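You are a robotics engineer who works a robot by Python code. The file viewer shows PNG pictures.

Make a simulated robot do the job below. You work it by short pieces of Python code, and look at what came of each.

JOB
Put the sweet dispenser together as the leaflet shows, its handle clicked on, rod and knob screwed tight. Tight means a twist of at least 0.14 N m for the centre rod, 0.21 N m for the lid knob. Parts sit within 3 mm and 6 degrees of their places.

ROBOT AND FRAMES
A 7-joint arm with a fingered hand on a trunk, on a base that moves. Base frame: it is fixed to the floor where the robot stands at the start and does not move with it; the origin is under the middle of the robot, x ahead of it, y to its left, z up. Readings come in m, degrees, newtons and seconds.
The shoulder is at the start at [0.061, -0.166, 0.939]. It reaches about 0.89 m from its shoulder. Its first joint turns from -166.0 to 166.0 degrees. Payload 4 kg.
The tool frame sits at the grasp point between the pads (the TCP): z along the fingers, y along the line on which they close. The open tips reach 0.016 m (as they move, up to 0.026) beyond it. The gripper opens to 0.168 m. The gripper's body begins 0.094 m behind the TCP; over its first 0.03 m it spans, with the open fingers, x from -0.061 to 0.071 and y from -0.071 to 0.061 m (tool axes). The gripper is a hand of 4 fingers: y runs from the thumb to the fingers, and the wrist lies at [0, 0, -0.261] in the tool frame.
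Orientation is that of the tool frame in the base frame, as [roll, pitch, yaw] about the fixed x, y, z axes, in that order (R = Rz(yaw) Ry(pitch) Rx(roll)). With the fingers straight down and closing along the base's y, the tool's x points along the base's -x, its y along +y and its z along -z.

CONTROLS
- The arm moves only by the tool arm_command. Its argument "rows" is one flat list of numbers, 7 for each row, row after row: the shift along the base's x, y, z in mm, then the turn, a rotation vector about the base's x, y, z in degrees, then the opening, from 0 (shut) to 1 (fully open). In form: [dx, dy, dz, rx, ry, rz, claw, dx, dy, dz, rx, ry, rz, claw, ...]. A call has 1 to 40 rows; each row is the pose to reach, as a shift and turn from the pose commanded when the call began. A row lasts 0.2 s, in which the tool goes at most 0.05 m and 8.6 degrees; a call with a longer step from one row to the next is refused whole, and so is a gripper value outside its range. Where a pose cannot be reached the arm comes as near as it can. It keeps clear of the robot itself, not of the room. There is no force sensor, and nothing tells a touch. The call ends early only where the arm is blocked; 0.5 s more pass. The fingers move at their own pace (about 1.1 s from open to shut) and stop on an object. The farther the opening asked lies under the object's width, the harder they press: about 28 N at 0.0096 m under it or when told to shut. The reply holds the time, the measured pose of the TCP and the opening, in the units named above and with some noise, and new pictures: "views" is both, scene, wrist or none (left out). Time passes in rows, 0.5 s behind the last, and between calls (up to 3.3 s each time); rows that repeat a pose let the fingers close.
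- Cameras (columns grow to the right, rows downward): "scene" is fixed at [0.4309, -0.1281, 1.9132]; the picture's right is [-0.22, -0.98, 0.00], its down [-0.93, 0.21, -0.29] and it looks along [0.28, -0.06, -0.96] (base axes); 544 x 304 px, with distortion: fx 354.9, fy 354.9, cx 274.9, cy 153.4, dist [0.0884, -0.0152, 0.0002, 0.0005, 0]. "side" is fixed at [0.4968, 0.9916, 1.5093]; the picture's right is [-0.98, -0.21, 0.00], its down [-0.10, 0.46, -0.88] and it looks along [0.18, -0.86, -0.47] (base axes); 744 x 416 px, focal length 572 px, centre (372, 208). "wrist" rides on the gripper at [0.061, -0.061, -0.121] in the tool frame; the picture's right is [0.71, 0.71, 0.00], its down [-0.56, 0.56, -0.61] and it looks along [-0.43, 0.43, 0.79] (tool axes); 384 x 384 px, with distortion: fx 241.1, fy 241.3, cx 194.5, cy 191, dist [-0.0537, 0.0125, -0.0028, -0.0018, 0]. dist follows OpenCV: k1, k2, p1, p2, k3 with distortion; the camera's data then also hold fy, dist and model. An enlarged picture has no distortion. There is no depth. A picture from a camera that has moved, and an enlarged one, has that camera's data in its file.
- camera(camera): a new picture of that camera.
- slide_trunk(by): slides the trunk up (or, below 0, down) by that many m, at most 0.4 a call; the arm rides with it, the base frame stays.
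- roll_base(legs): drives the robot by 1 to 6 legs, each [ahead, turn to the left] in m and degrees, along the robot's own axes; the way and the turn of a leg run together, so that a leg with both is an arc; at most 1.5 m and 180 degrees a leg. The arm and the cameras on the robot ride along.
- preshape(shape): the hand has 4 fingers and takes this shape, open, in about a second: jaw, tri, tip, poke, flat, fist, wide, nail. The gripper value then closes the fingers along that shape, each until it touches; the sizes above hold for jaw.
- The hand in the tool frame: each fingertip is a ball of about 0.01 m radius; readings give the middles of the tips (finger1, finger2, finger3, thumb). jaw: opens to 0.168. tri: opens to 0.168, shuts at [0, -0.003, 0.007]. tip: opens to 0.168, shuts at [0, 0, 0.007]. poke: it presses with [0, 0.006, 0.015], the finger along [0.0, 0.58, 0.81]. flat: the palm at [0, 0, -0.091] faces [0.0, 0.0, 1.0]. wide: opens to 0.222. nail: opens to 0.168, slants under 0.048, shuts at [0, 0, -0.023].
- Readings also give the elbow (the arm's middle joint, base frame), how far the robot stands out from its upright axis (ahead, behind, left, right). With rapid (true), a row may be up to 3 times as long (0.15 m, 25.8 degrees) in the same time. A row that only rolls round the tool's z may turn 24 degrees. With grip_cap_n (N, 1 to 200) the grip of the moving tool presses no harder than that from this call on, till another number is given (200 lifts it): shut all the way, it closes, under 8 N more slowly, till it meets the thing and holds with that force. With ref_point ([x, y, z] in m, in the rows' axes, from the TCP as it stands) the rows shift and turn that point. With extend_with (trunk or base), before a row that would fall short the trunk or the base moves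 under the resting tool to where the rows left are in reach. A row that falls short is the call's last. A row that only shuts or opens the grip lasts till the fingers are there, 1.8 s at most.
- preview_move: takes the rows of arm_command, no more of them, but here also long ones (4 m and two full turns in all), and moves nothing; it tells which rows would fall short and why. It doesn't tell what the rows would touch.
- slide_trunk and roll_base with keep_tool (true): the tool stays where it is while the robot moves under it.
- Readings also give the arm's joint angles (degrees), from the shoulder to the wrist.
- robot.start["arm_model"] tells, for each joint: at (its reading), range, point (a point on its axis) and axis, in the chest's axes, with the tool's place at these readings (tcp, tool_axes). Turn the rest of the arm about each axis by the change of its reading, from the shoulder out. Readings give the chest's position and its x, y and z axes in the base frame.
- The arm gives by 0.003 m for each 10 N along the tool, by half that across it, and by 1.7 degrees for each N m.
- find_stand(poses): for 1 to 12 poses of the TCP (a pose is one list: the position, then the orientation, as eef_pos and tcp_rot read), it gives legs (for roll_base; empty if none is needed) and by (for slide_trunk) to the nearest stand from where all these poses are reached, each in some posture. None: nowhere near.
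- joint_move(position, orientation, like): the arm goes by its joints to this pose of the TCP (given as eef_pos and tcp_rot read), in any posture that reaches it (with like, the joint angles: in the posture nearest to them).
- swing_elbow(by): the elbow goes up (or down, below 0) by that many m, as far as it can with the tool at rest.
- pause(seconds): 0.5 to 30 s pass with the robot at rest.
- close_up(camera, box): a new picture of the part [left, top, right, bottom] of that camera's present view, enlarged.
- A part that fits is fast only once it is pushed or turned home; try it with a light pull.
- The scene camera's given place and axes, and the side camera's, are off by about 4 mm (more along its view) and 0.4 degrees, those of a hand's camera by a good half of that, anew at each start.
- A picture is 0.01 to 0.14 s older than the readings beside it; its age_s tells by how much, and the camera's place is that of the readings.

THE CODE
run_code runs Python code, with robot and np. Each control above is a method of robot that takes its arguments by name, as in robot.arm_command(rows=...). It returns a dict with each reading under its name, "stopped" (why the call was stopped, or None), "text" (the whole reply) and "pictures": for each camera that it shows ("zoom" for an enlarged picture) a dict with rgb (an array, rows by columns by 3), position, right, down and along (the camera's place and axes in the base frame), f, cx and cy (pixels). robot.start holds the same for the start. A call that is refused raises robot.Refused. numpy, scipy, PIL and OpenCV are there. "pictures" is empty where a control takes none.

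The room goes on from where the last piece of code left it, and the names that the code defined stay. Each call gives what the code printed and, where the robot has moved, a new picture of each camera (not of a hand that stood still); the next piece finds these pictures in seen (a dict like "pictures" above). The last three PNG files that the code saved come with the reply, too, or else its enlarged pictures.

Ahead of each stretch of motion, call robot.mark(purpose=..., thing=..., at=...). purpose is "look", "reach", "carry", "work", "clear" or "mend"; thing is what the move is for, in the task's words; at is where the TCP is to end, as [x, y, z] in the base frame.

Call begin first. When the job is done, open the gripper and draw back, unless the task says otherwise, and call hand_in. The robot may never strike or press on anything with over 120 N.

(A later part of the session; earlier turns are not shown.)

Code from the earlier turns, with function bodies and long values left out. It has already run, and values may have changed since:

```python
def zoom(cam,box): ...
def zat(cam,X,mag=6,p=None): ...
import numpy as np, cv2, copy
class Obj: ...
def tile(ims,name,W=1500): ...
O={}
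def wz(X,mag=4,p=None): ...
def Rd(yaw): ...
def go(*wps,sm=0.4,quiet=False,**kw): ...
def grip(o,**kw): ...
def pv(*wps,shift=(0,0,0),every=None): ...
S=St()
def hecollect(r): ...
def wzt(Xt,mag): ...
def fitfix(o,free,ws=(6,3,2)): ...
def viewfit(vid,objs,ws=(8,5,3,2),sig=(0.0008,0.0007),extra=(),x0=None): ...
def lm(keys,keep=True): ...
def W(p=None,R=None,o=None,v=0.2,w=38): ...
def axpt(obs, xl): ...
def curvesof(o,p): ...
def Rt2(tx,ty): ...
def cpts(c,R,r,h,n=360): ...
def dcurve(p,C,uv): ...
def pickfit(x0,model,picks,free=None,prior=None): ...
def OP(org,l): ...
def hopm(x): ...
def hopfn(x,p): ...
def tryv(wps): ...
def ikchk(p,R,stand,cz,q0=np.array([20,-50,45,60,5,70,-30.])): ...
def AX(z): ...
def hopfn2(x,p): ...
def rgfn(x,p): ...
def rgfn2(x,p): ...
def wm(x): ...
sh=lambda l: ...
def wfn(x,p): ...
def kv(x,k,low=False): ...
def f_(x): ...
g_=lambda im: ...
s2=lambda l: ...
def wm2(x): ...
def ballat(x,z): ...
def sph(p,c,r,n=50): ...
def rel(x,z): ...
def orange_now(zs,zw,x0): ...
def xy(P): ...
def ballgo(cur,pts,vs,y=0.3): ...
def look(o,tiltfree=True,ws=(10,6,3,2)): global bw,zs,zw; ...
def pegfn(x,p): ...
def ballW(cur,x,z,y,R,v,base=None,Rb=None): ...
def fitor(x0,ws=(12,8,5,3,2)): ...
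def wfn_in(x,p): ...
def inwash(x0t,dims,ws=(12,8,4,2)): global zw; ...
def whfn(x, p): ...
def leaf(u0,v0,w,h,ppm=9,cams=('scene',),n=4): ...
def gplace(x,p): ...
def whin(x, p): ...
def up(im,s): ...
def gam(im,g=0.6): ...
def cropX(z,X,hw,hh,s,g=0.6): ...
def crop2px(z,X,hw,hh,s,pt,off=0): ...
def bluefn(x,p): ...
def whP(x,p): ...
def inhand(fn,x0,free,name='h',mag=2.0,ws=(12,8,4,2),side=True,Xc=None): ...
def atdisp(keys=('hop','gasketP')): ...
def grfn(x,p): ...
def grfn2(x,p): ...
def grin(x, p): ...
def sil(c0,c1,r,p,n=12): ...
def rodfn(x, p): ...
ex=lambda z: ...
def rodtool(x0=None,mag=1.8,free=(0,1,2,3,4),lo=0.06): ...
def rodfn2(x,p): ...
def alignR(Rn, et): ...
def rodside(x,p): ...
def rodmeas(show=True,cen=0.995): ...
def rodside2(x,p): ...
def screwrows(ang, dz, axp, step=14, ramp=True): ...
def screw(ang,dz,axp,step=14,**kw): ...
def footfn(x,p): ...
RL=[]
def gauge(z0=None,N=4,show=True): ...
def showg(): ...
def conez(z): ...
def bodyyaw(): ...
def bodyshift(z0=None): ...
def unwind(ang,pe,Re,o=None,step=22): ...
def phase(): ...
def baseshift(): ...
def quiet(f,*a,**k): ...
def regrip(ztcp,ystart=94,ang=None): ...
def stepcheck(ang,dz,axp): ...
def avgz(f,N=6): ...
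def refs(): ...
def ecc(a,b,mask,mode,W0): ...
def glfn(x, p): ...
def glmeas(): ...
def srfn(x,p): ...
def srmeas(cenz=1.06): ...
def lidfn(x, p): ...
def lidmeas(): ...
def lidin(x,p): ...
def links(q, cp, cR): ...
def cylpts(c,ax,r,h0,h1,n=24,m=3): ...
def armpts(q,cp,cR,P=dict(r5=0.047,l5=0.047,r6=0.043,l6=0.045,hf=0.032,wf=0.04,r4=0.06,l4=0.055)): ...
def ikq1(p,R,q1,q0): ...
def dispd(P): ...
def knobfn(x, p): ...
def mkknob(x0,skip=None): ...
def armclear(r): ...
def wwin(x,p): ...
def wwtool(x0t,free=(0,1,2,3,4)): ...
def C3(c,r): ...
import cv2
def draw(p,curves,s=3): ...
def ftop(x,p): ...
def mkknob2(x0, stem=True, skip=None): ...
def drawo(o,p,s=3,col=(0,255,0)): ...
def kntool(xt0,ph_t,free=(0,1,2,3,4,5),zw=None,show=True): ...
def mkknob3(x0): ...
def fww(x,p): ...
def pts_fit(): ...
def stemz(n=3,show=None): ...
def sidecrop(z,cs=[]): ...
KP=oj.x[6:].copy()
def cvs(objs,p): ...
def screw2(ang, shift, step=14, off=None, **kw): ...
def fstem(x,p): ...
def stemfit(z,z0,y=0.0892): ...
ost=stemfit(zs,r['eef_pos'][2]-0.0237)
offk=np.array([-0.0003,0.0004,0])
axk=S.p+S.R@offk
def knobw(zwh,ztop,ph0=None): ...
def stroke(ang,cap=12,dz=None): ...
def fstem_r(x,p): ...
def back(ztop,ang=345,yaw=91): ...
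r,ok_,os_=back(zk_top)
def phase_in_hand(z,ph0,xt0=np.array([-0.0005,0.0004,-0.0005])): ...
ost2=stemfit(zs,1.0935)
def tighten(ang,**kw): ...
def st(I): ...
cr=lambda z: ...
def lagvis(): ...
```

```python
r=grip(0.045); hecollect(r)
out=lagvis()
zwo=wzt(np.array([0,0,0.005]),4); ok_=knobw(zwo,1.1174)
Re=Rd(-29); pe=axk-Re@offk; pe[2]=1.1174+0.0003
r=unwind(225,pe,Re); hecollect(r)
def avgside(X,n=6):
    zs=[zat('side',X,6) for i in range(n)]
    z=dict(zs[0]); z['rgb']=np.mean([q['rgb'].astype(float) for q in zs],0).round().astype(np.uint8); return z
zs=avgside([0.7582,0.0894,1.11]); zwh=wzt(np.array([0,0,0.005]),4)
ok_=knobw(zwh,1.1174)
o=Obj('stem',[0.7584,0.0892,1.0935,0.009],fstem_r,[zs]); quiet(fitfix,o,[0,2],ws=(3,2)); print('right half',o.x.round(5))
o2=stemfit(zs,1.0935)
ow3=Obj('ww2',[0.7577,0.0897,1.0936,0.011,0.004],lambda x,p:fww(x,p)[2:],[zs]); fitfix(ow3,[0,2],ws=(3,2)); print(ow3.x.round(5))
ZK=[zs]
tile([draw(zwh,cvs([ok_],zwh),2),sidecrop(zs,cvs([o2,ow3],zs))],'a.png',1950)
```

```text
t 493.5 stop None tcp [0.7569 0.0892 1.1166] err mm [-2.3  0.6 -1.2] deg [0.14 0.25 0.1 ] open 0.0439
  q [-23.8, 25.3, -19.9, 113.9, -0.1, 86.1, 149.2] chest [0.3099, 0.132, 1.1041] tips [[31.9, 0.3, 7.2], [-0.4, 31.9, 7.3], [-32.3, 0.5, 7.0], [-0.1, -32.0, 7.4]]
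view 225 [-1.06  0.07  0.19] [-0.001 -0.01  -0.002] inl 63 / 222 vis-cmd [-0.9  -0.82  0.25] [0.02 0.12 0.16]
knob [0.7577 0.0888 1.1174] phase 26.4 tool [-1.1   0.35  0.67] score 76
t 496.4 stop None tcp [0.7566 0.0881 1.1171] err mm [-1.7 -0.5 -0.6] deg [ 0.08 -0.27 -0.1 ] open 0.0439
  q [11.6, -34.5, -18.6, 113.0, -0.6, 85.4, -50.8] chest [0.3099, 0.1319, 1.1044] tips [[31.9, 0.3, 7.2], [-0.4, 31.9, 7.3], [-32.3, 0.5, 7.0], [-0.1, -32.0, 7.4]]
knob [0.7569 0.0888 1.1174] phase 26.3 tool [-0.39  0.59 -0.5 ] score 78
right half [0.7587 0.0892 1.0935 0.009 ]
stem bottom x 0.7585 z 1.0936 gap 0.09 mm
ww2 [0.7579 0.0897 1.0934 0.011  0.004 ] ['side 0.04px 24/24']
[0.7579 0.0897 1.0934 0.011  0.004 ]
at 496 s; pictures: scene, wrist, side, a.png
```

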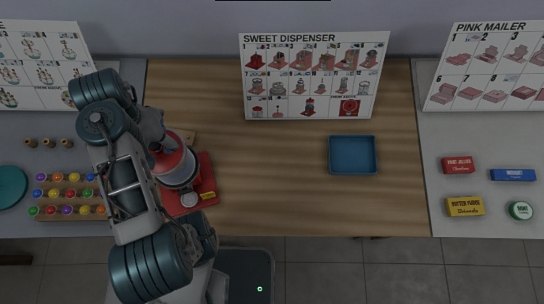

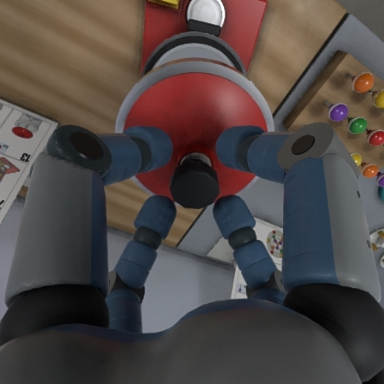

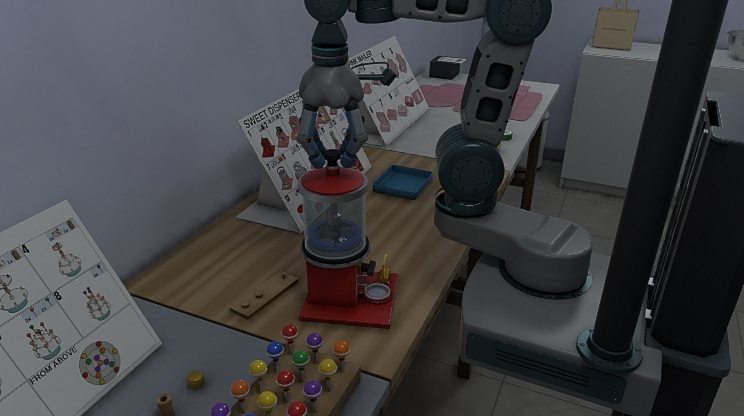

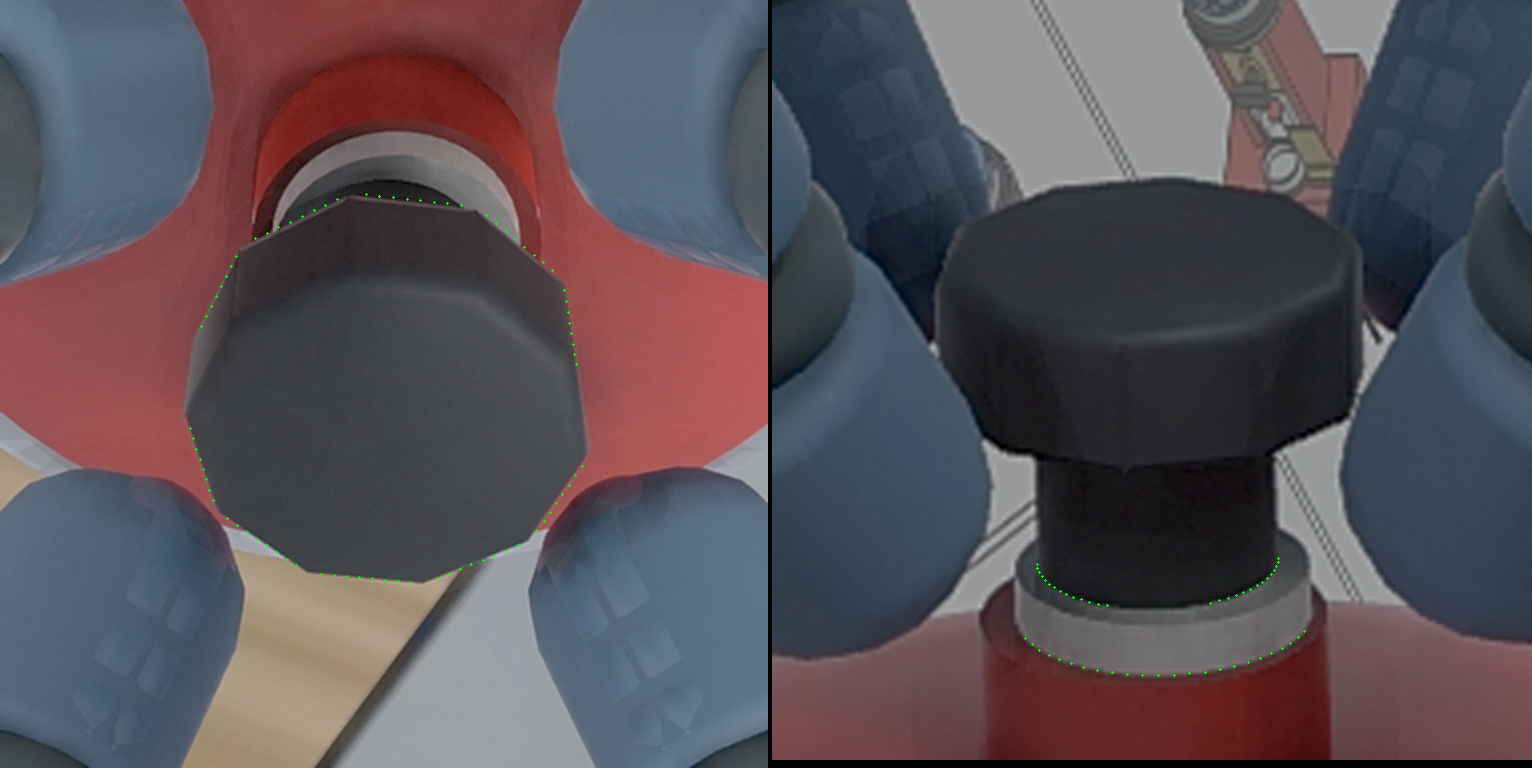

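```python
print([a for a in dir(os_) if not a.startswith('_')])
def headfit(z,z0,ph,damin=-100,damax=100,far=True):
    x0=np.r_[0.7585,0.0892,z0,0,0,np.radians(ph),KP]
    def sk(p,da):
        if abs(da)<90: return not(damin<da<damax)
        return not(far and (da>far[0] or da<far[1]))
    o=Obj('h',x0,mkknob2(x0,stem=False,skip=sk),[z]); quiet(fitfix,o,[2],ws=(5,3,2)); return o
res=[]
for nm,z,z0,ph,rng,far in [('0',ost.views[0],1.1214,(27+210)%36,(-20,20),(150,-150)),('1243',os_.views[0],1.1179,2.5,(10,80),(181,-105)),('1243b',os_.views[0],1.1179,2.5,(10,80),(105,-181)),('1451',ost2.views[0],1.1174,10.3,(-20,20),(150,-150)),('1579',zs,1.1172,26.3,(-50,50),(130,-130))]:
    o=headfit(z,z0,ph,rng[0],rng[1],far); oa=headfit(z,z0,ph,999,999,far)
    print(nm,'all %.5f top only %.5f'%(o.x[2],oa.x[2])); res.append(sidecrop(z,cvs([o],z))[100:700:1,100:700])
tile([res[0],res[2],res[3],res[4]],'a.png',1300)
```

```text
['E', 'fit', 'fn', 'measure', 'name', 'rep', 'res', 'sig', 'views', 'x', 'x0']
0 all 1.12191 top only 1.12188
1243 all 1.11846 top only 1.11850
1243b all 1.11852 top only 1.11856
1451 all 1.11798 top only 1.11794
1579 all 1.11788 top only 1.11782
at 496 s; pictures: a.png
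```

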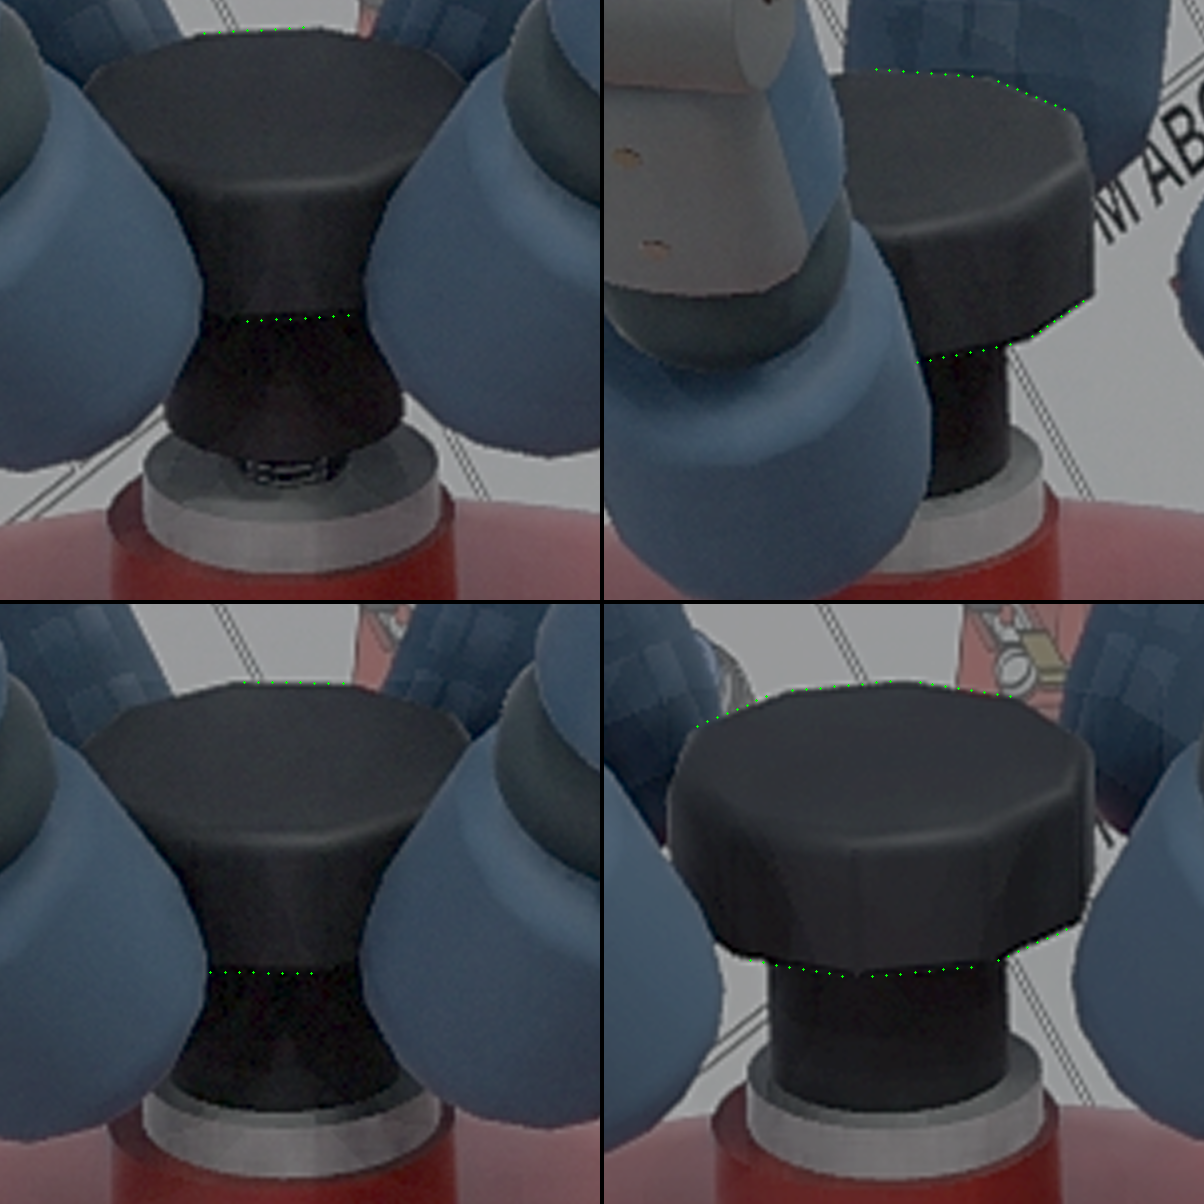

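```python
robot.mark(purpose='work',thing='lid knob',at=[float(v) for v in S.p])
out=lagvis()
r=grip(0.0,grip_cap_n=20); hecollect(r); out=lagvis()
z0=wzt(np.array([0,0,0.005]),4); a0=phase_in_hand(z0,0)
r,z7,a7=tighten(45); out=lagvis(); quiet(gauge,N=4); print('rod phase',phase(),'foot',RL[-1][0])
```

```text
view 226 [-0.21  0.61  0.13] [-0.004 -0.003 -0.001] inl 85 / 222 vis-cmd [-1.43 -0.14 -0.52] [ 0.22 -0.29  0.02]
t 497.5 stop None tcp [0.7566 0.0877 1.1174] err mm [-1.7 -0.9 -0.3] deg [ 0.08 -0.27 -0.1 ] open 0.025
  q [11.6, -34.5, -18.6, 112.9, -0.6, 85.4, -50.9] chest [0.3099, 0.1317, 1.1044] tips [[21.3, 0.2, 6.6], [0.0, 24.3, 7.2], [-22.8, 0.0, 7.2], [0.3, -21.2, 6.4]]
view 227 [-0.25  0.55  0.27] [-0.004 -0.003 -0.001] inl 87 / 222 vis-cmd [-1.44 -0.45 -0.49] [ 0.23 -0.27  0.08]
world phase 25.7  in hand 18.6 score 48
t 499.2 stop None tcp [0.7564 0.0885 1.117 ] err mm [-1.9 -0.5 -0.7] deg [ 0.06 -0.19  0.5 ] open 0.0252
  q [4.8, -24.6, -20.6, 114.6, 1.7, 85.9, -11.9] chest [0.3098, 0.1318, 1.1044] tips [[21.3, 0.2, 6.6], [0.3, 22.9, 6.5], [-22.1, 0.2, 6.6], [-0.1, -21.0, 6.1]]
world phase 22.3  in hand 23.6 score 54
stem bottom x 0.7581 z 1.0913 gap -2.23 mm
view 228 [ 0.45 -0.39 -0.19] [0.006 0.005 0.002] inl 73 / 222 vis-cmd [-1.22 -0.68 -0.86] [-0.08 -0.06  0.62]
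rod phase 30.5 foot 0.9751330241858834
at 499 s; pictures: scene, wrist, side, a.png
```

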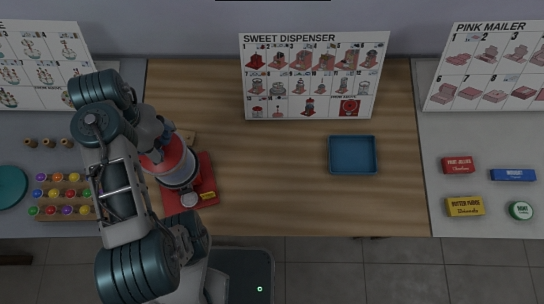

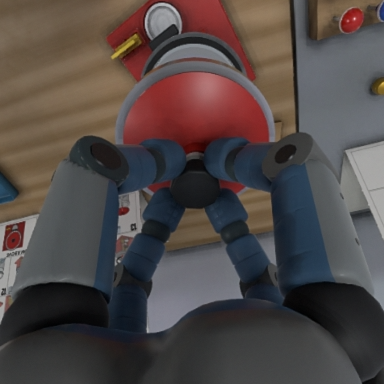

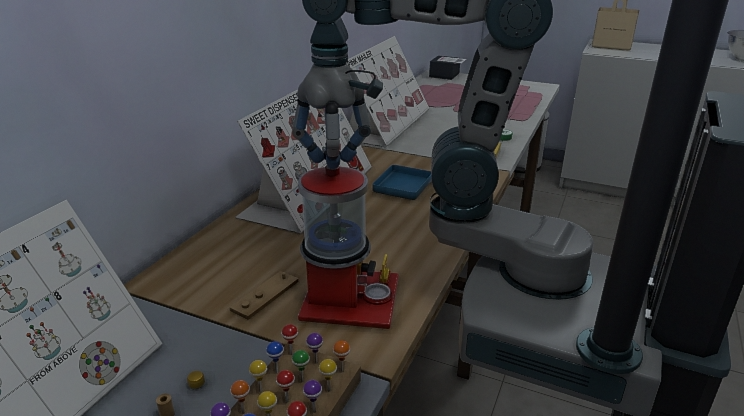

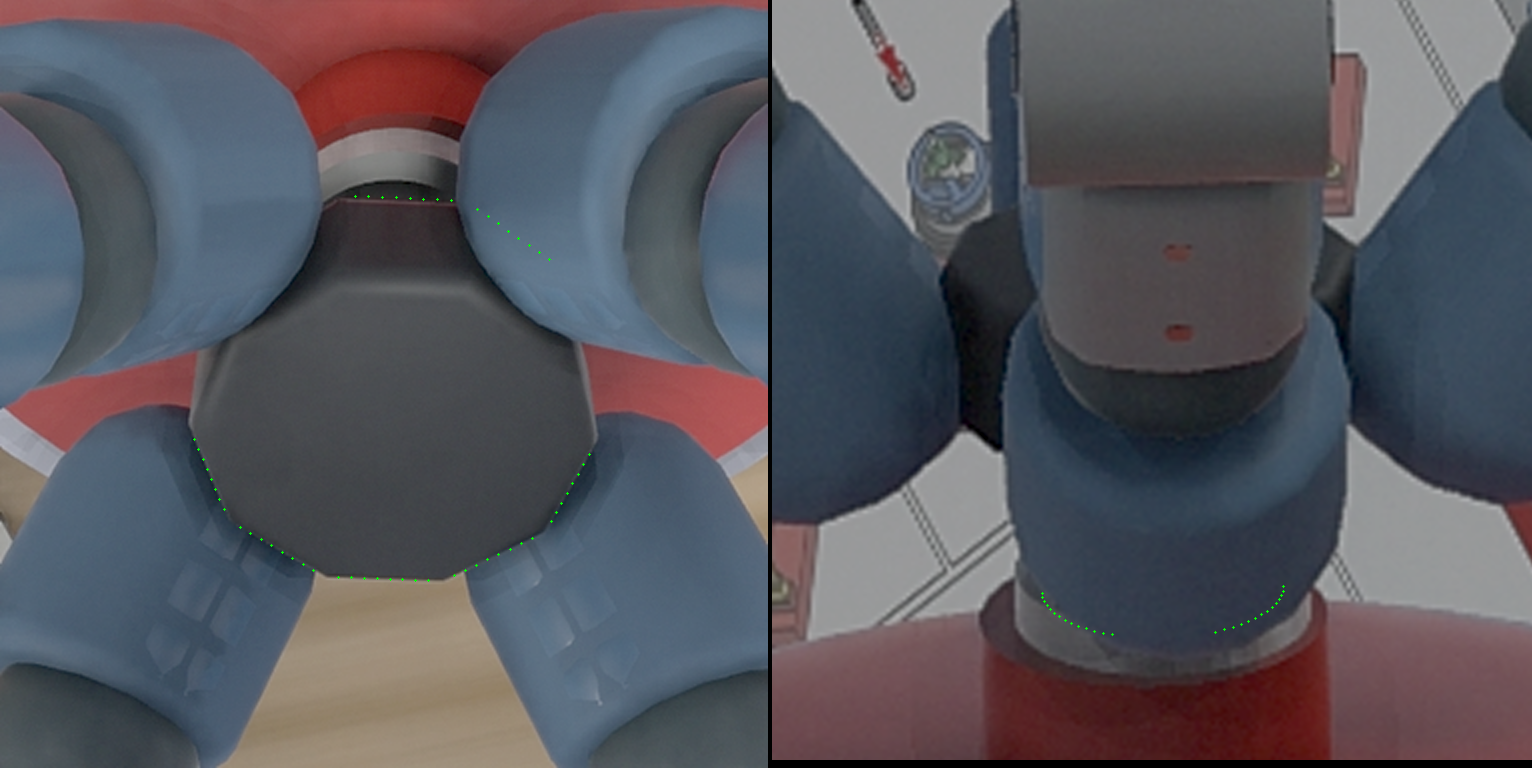

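```python
print([round(float(x[0]),5) for x in RL[-8:]])
r,z8,a8=tighten(25); out=lagvis(); quiet(gauge,N=4); print('rod phase',phase(),'foot',RL[-1][0])
```

```text
[0.97492, 0.97491, 0.97495, 0.97503, 0.97505, 0.97508, 0.97511, 0.97513]
t 500.5 stop None tcp [0.7551 0.0902 1.1183] err mm [-3.3  1.   0.6] deg [-0.31 -0.05  0.5 ] open 0.0252
  q [0.6, -18.5, -21.3, 115.2, 3.9, 86.1, 9.1] chest [0.3096, 0.132, 1.1044] tips [[21.3, 0.2, 6.6], [0.3, 22.9, 6.5], [-22.1, 0.2, 6.6], [-0.1, -21.0, 6.1]]
world phase 36.0  in hand 26.5 score 59
stem bottom x 0.7587 z 1.0933 gap -0.16 mm
view 229 [ 0.5  -0.41 -0.19] [0.005 0.004 0.001] inl 71 / 222 vis-cmd [-1.38  0.22 -0.02] [-0.28 -0.05  0.5 ]
rod phase 30.5 foot 0.9751551287963742
at 500 s; pictures: scene, wrist, side, a.png
```

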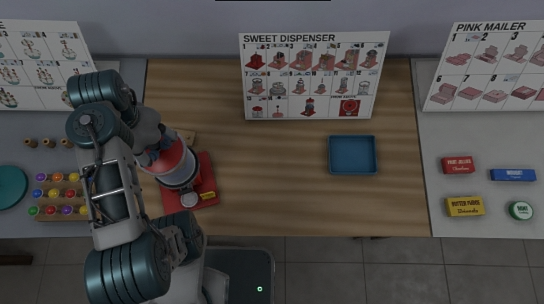

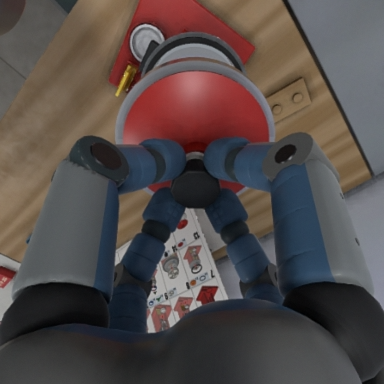

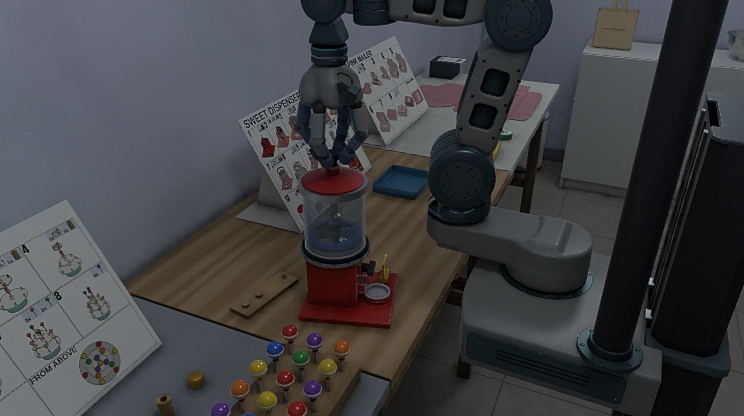

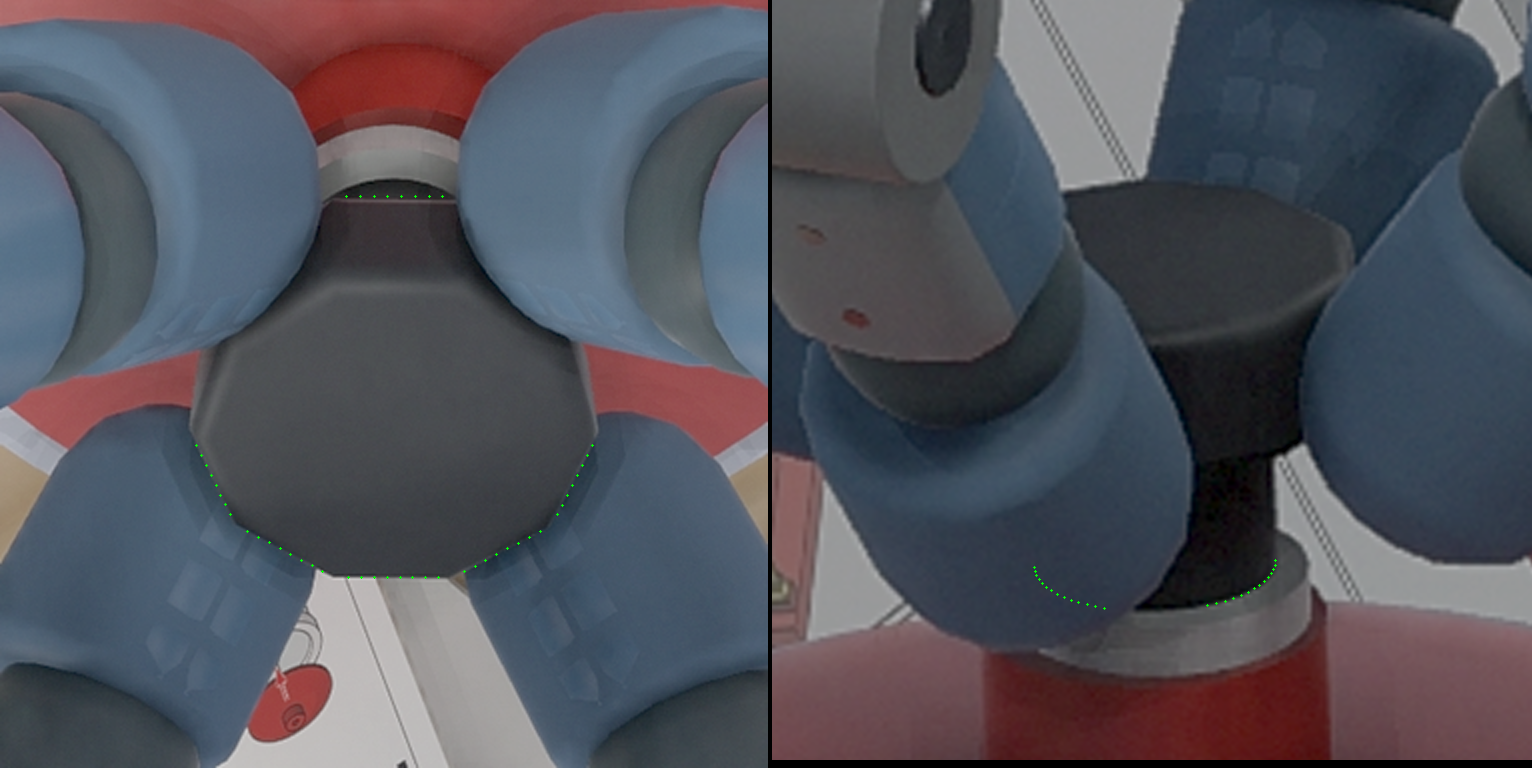

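```python
r,z9,a9=tighten(60); out=lagvis(); quiet(gauge,N=4); print('rod phase',phase(),'foot',RL[-1][0])
```

```text
t 502.7 stop None tcp [0.7564 0.0904 1.1183] err mm [-2.5  1.1  0.6] deg [-0.26  0.11  1.4 ] open 0.0266
  q [-8.5, -3.2, -22.0, 115.6, 4.6, 86.5, 61.3] chest [0.3095, 0.1323, 1.1045] tips [[21.3, 0.2, 6.6], [0.3, 22.9, 6.5], [-22.1, 0.2, 6.6], [0.4, -19.9, 5.7]]
world phase 34.8  in hand 12.3 score 46
stem bottom x 0.7563 z 1.0915 gap -2.05 mm
view 230 [ 0.29 -0.03  0.05] [0.004 0.002 0.001] inl 36 / 222 vis-cmd [-1.17 -0.28 -0.06] [-0.33  0.08  1.51]
rod phase 29.5 foot 0.9751392018695906
at 503 s; pictures: scene, wrist, side, a.png
```

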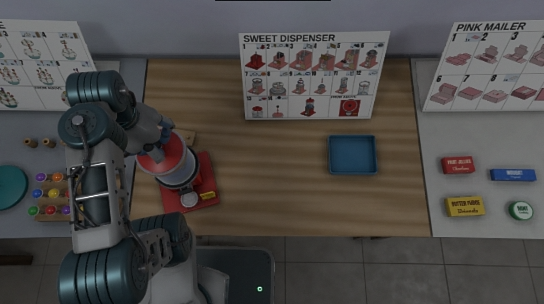

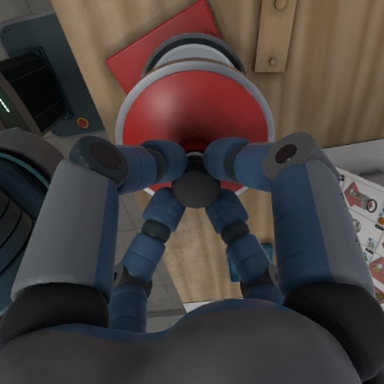

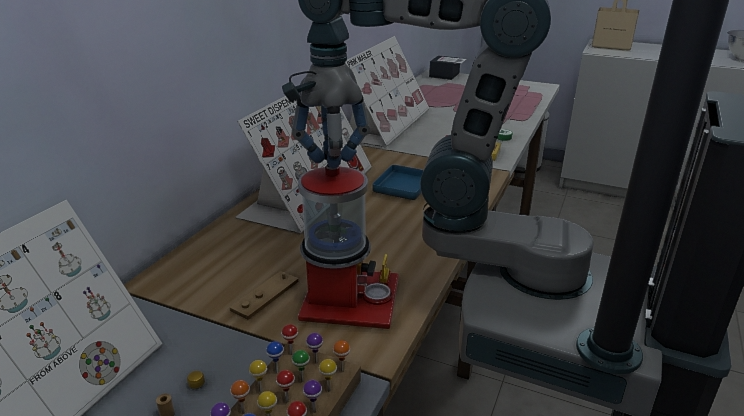

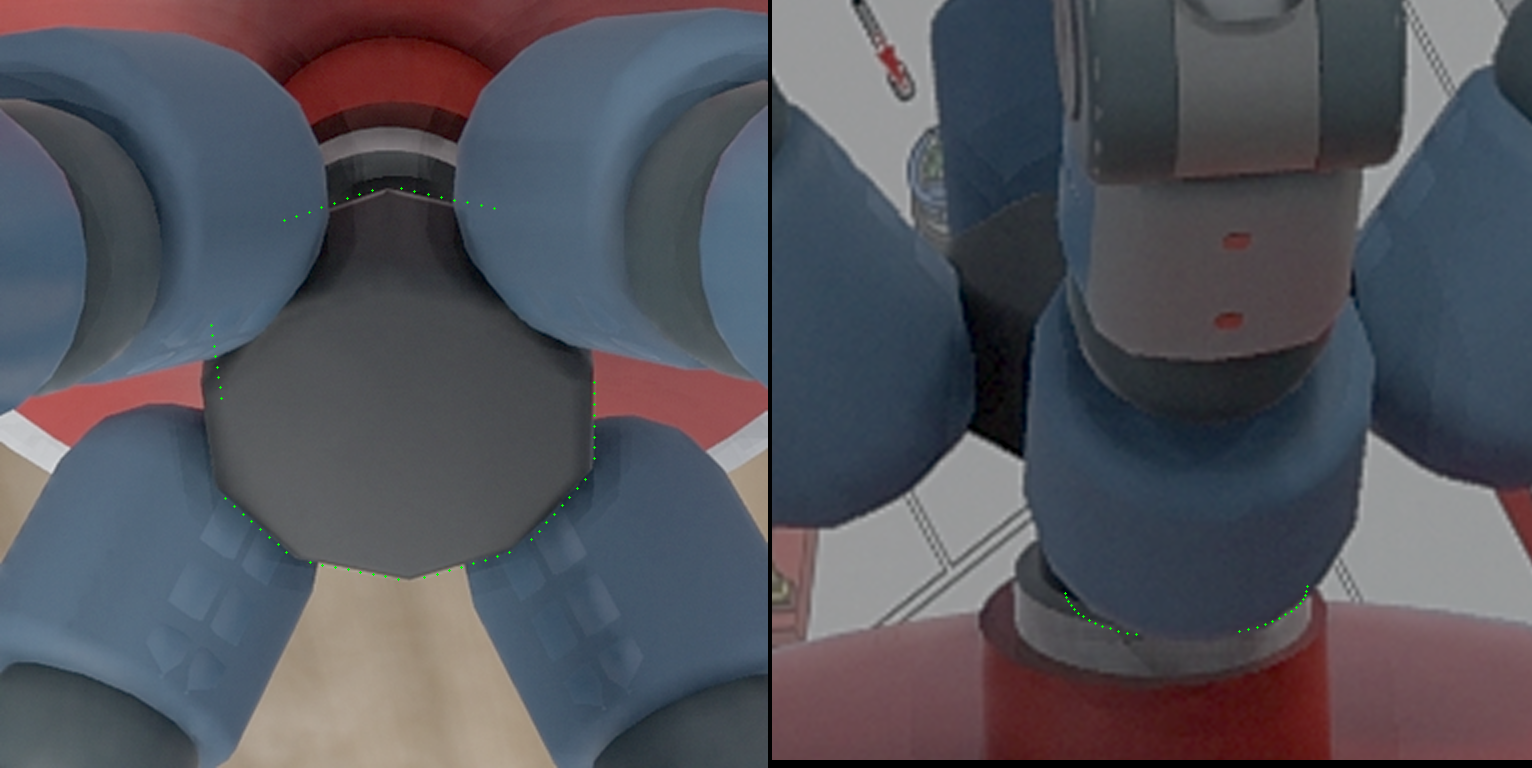

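```python
robot.mark(purpose='clear',thing='lid knob',at=[0.70,0.10,1.24])
r=grip(0.06); hecollect(r)
out=lagvis()
zwo=wzt(np.array([0,0,0.005]),4); ok_=knobw(zwo,1.1174)
quiet(gauge,N=6); print('rod phase',phase(),'foot',RL[-1][0]); print('base',baseshift())
zs=avgside([0.7582,0.0894,1.11],3)
tile([draw(zwo,cvs([ok_],zwo),2),sidecrop(zs)],'a.png',1950)
```

```text
t 504.0 stop None tcp [0.7576 0.0901 1.1161] err mm [-1.3  0.8 -1.6] deg [-0.39  0.17 -0.1 ] open 0.0605
  q [-8.7, -2.8, -21.9, 115.7, 4.8, 86.3, 62.3] chest [0.3099, 0.1319, 1.1045] tips [[39.9, 0.7, 5.6], [-0.3, 38.1, 6.0], [-39.7, -0.8, 7.0], [0.0, -39.0, 6.7]]
view 231 [-0.01 -0.19  0.01] [ 0.005 -0.    -0.   ] inl 35 / 222 vis-cmd [-1.54 -1.24 -1.33] [-0.34  0.19 -0.02]
knob [0.7572 0.0883 1.1174] phase 34.7 tool [-0.06 -0.3  -1.04] score 75
rod phase 29.5 foot 0.9752755192126478
base (-0.11125306968628479, 0.02337960182525478, 0.7898454447145815)
at 504 s; pictures: scene, wrist, side, a.png
```

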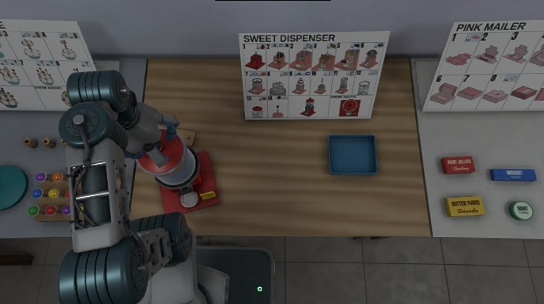

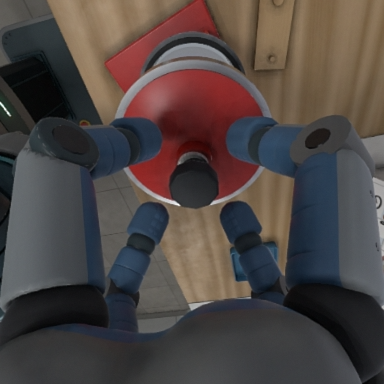

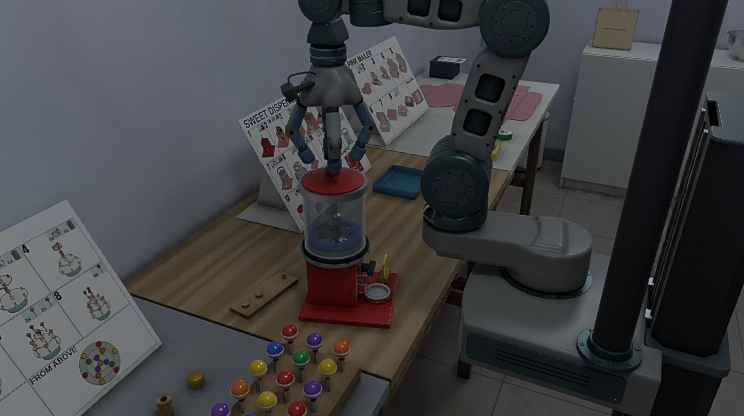

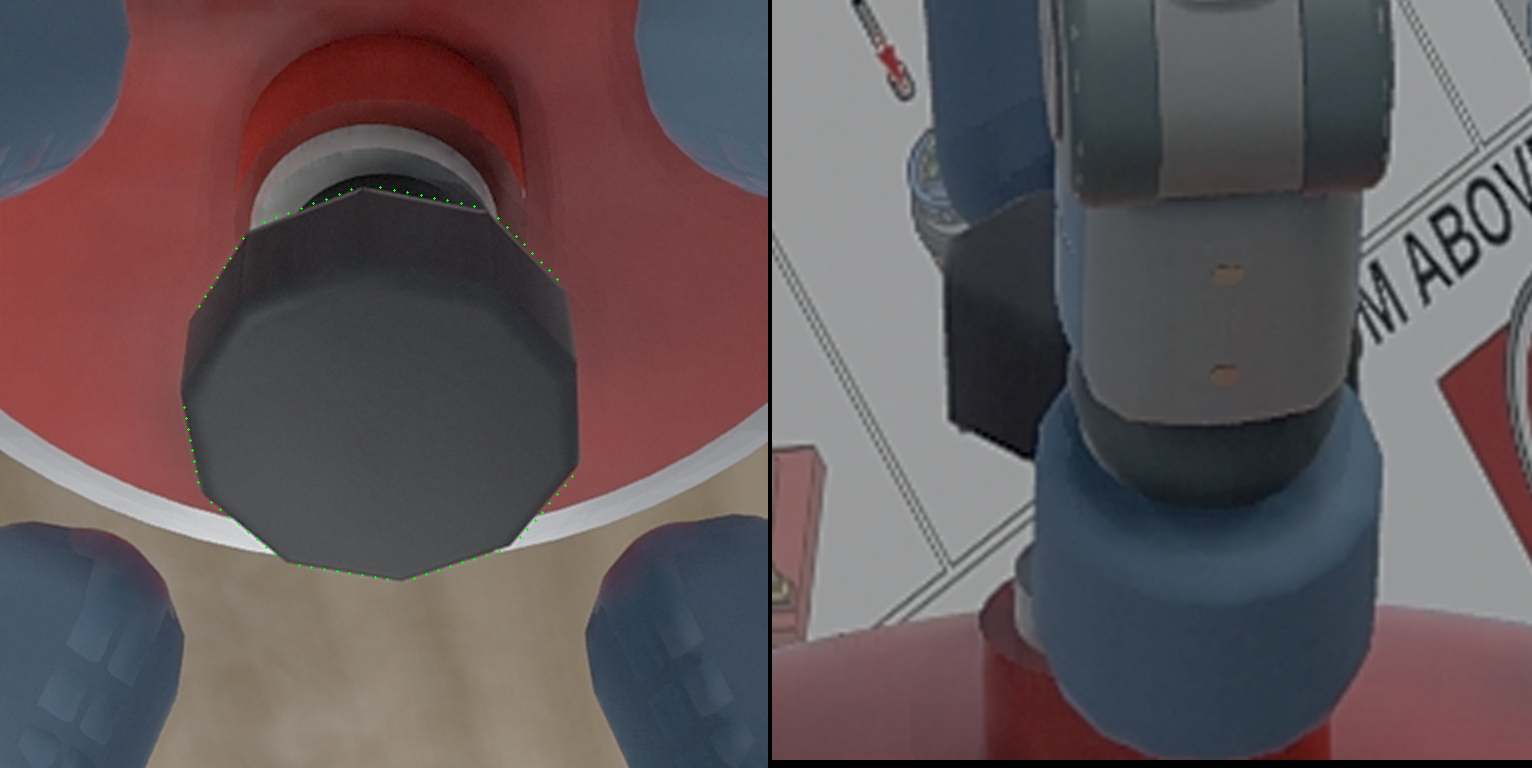

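```python
wps=[W([S.p[0],S.p[1],1.16],o=0.07,v=0.1),W([0.70,0.17,1.25],o=0.13,v=0.16)]
print(pv(*wps))
robot.mark(purpose='clear',thing='lid knob',at=[0.70,0.17,1.25])
r=go(*wps); hecollect(r)
print(baseshift())
za=zat('side',[0.7582,0.0894,0.96],2.0); zb=zat('scene',[0.74,0.07,0.92],3.0)
tile([draw(za,[],2)[:,300:1200],draw(zb,[],3)[:832,350:1300]],'a.png',1950)
```

```text
every row is in reach
t 506.3 stop None tcp [0.699  0.1694 1.2487] err mm [-1.  -0.6 -1.3] deg [-0.45  0.04  0.  ] open 0.1314
  q [-20.2, -4.4, -24.6, 89.6, -0.7, 115.1, 80.9] chest [0.3107, 0.1314, 1.1034] tips [[74.1, 0.6, 7.3], [-0.4, 74.4, 7.2], [-72.8, 0.3, 6.6], [0.1, -73.4, 6.7]]
(-0.1237704470389076, -0.0021463433950117405, 0.8006679669721627)
at 506 s; pictures: scene, wrist, side, a.png
```

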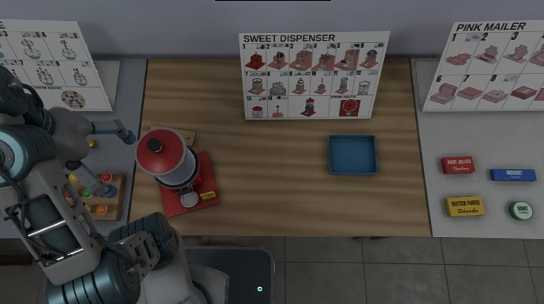

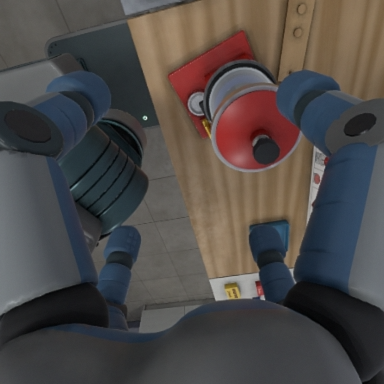

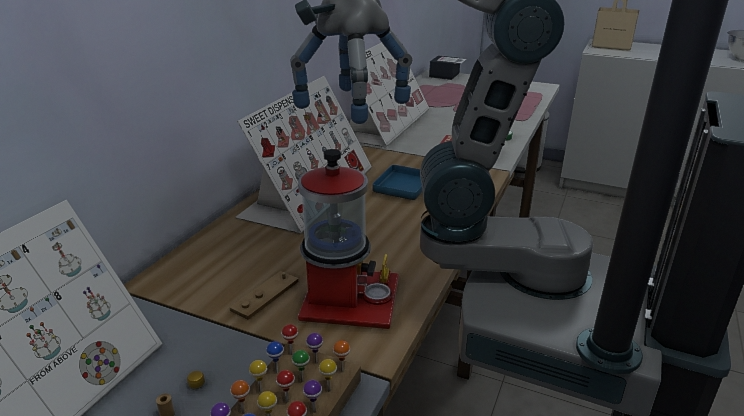

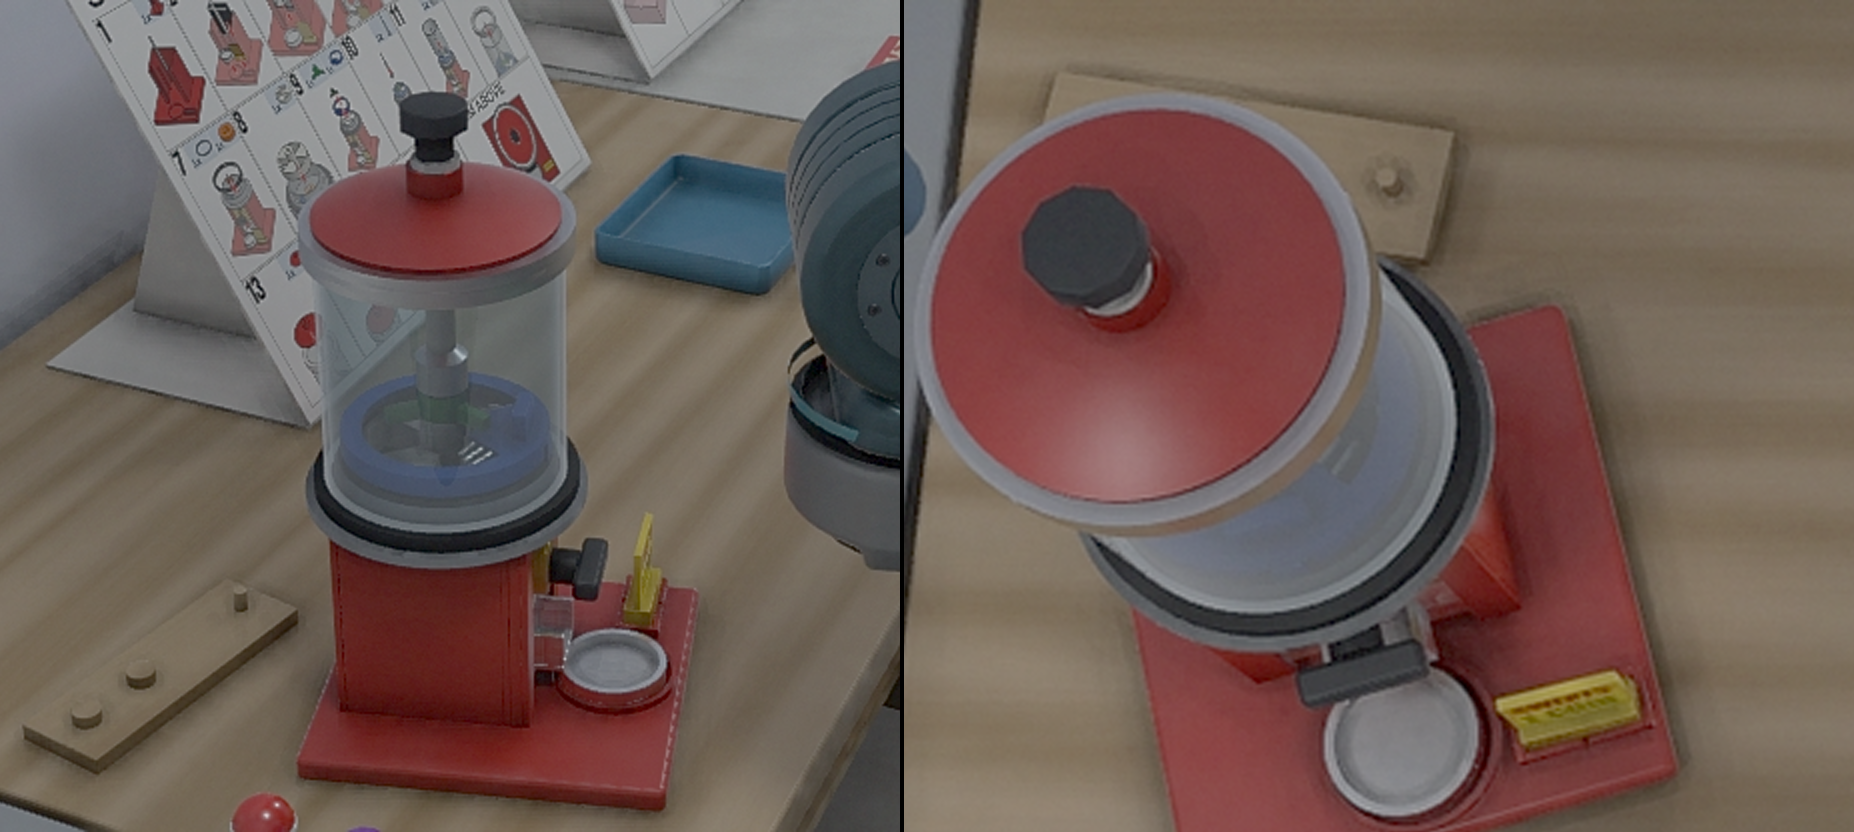

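```python
zl=zoom('scene',[236,28,392,124])
now=robot.camera(camera='scene')['pictures']['scene']['rgb']; st_=robot.start['pictures']['scene']['rgb']
nows=robot.camera(camera='side')['pictures']['side']['rgb']
U=lambda a,s:cv2.resize(gam(a),None,fx=s,fy=s,interpolation=cv2.INTER_CUBIC)
tile([U(st_,1.75),U(now,1.75)],'a.png',1950)
if 'side' in robot.start['pictures']: tile([U(robot.start['pictures']['side']['rgb'],1.28),U(nows,1.28)],'b.png',1950)
zt=avgside([0.7582,0.0894,1.075],3)
zf=zat('side',[0.71,0.07,0.85],5)
tile([U(zl['rgb'],1.7),U(zt['rgb'],1.3),U(zf['rgb'],1.3)],'c.png',1950)
for k in ['glassP','silverP','lidP','gasketP','blueP']:
    o=O[k]; x0=o.x.copy(); zz=zat('side',[0.7582,0.0894,1.0 if k in('glassP','gasketP','blueP') else 1.06],3.5)
    o2=Obj(k,x0.copy(),o.fn,[zz])
    try:
        quiet(fitfix,o2,[0,2],ws=(4,3,2)); print(k,x0[:3].round(4),'shift mm',((o2.x[:3]-x0[:3])*1000).round(2))
    except Exception as e: print(k,e)
```

```text
glassP [0.7575 0.089  1.0566] shift mm [ 0.47  0.   -0.52]
silverP [0.7581 0.0894 1.0627] shift mm [ 0.08  0.   -0.28]
lidP [0.7588 0.0898 1.0894] shift mm [ 0.02  0.   -0.03]
gasketP [0.7574 0.0886 0.9302] shift mm [ 0.19  0.   -0.08]
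blueP [0.7576 0.0893 0.9544] shift mm [ 0.03  0.   -0.01]
at 506 s; pictures: a.png, b.png, c.png
```

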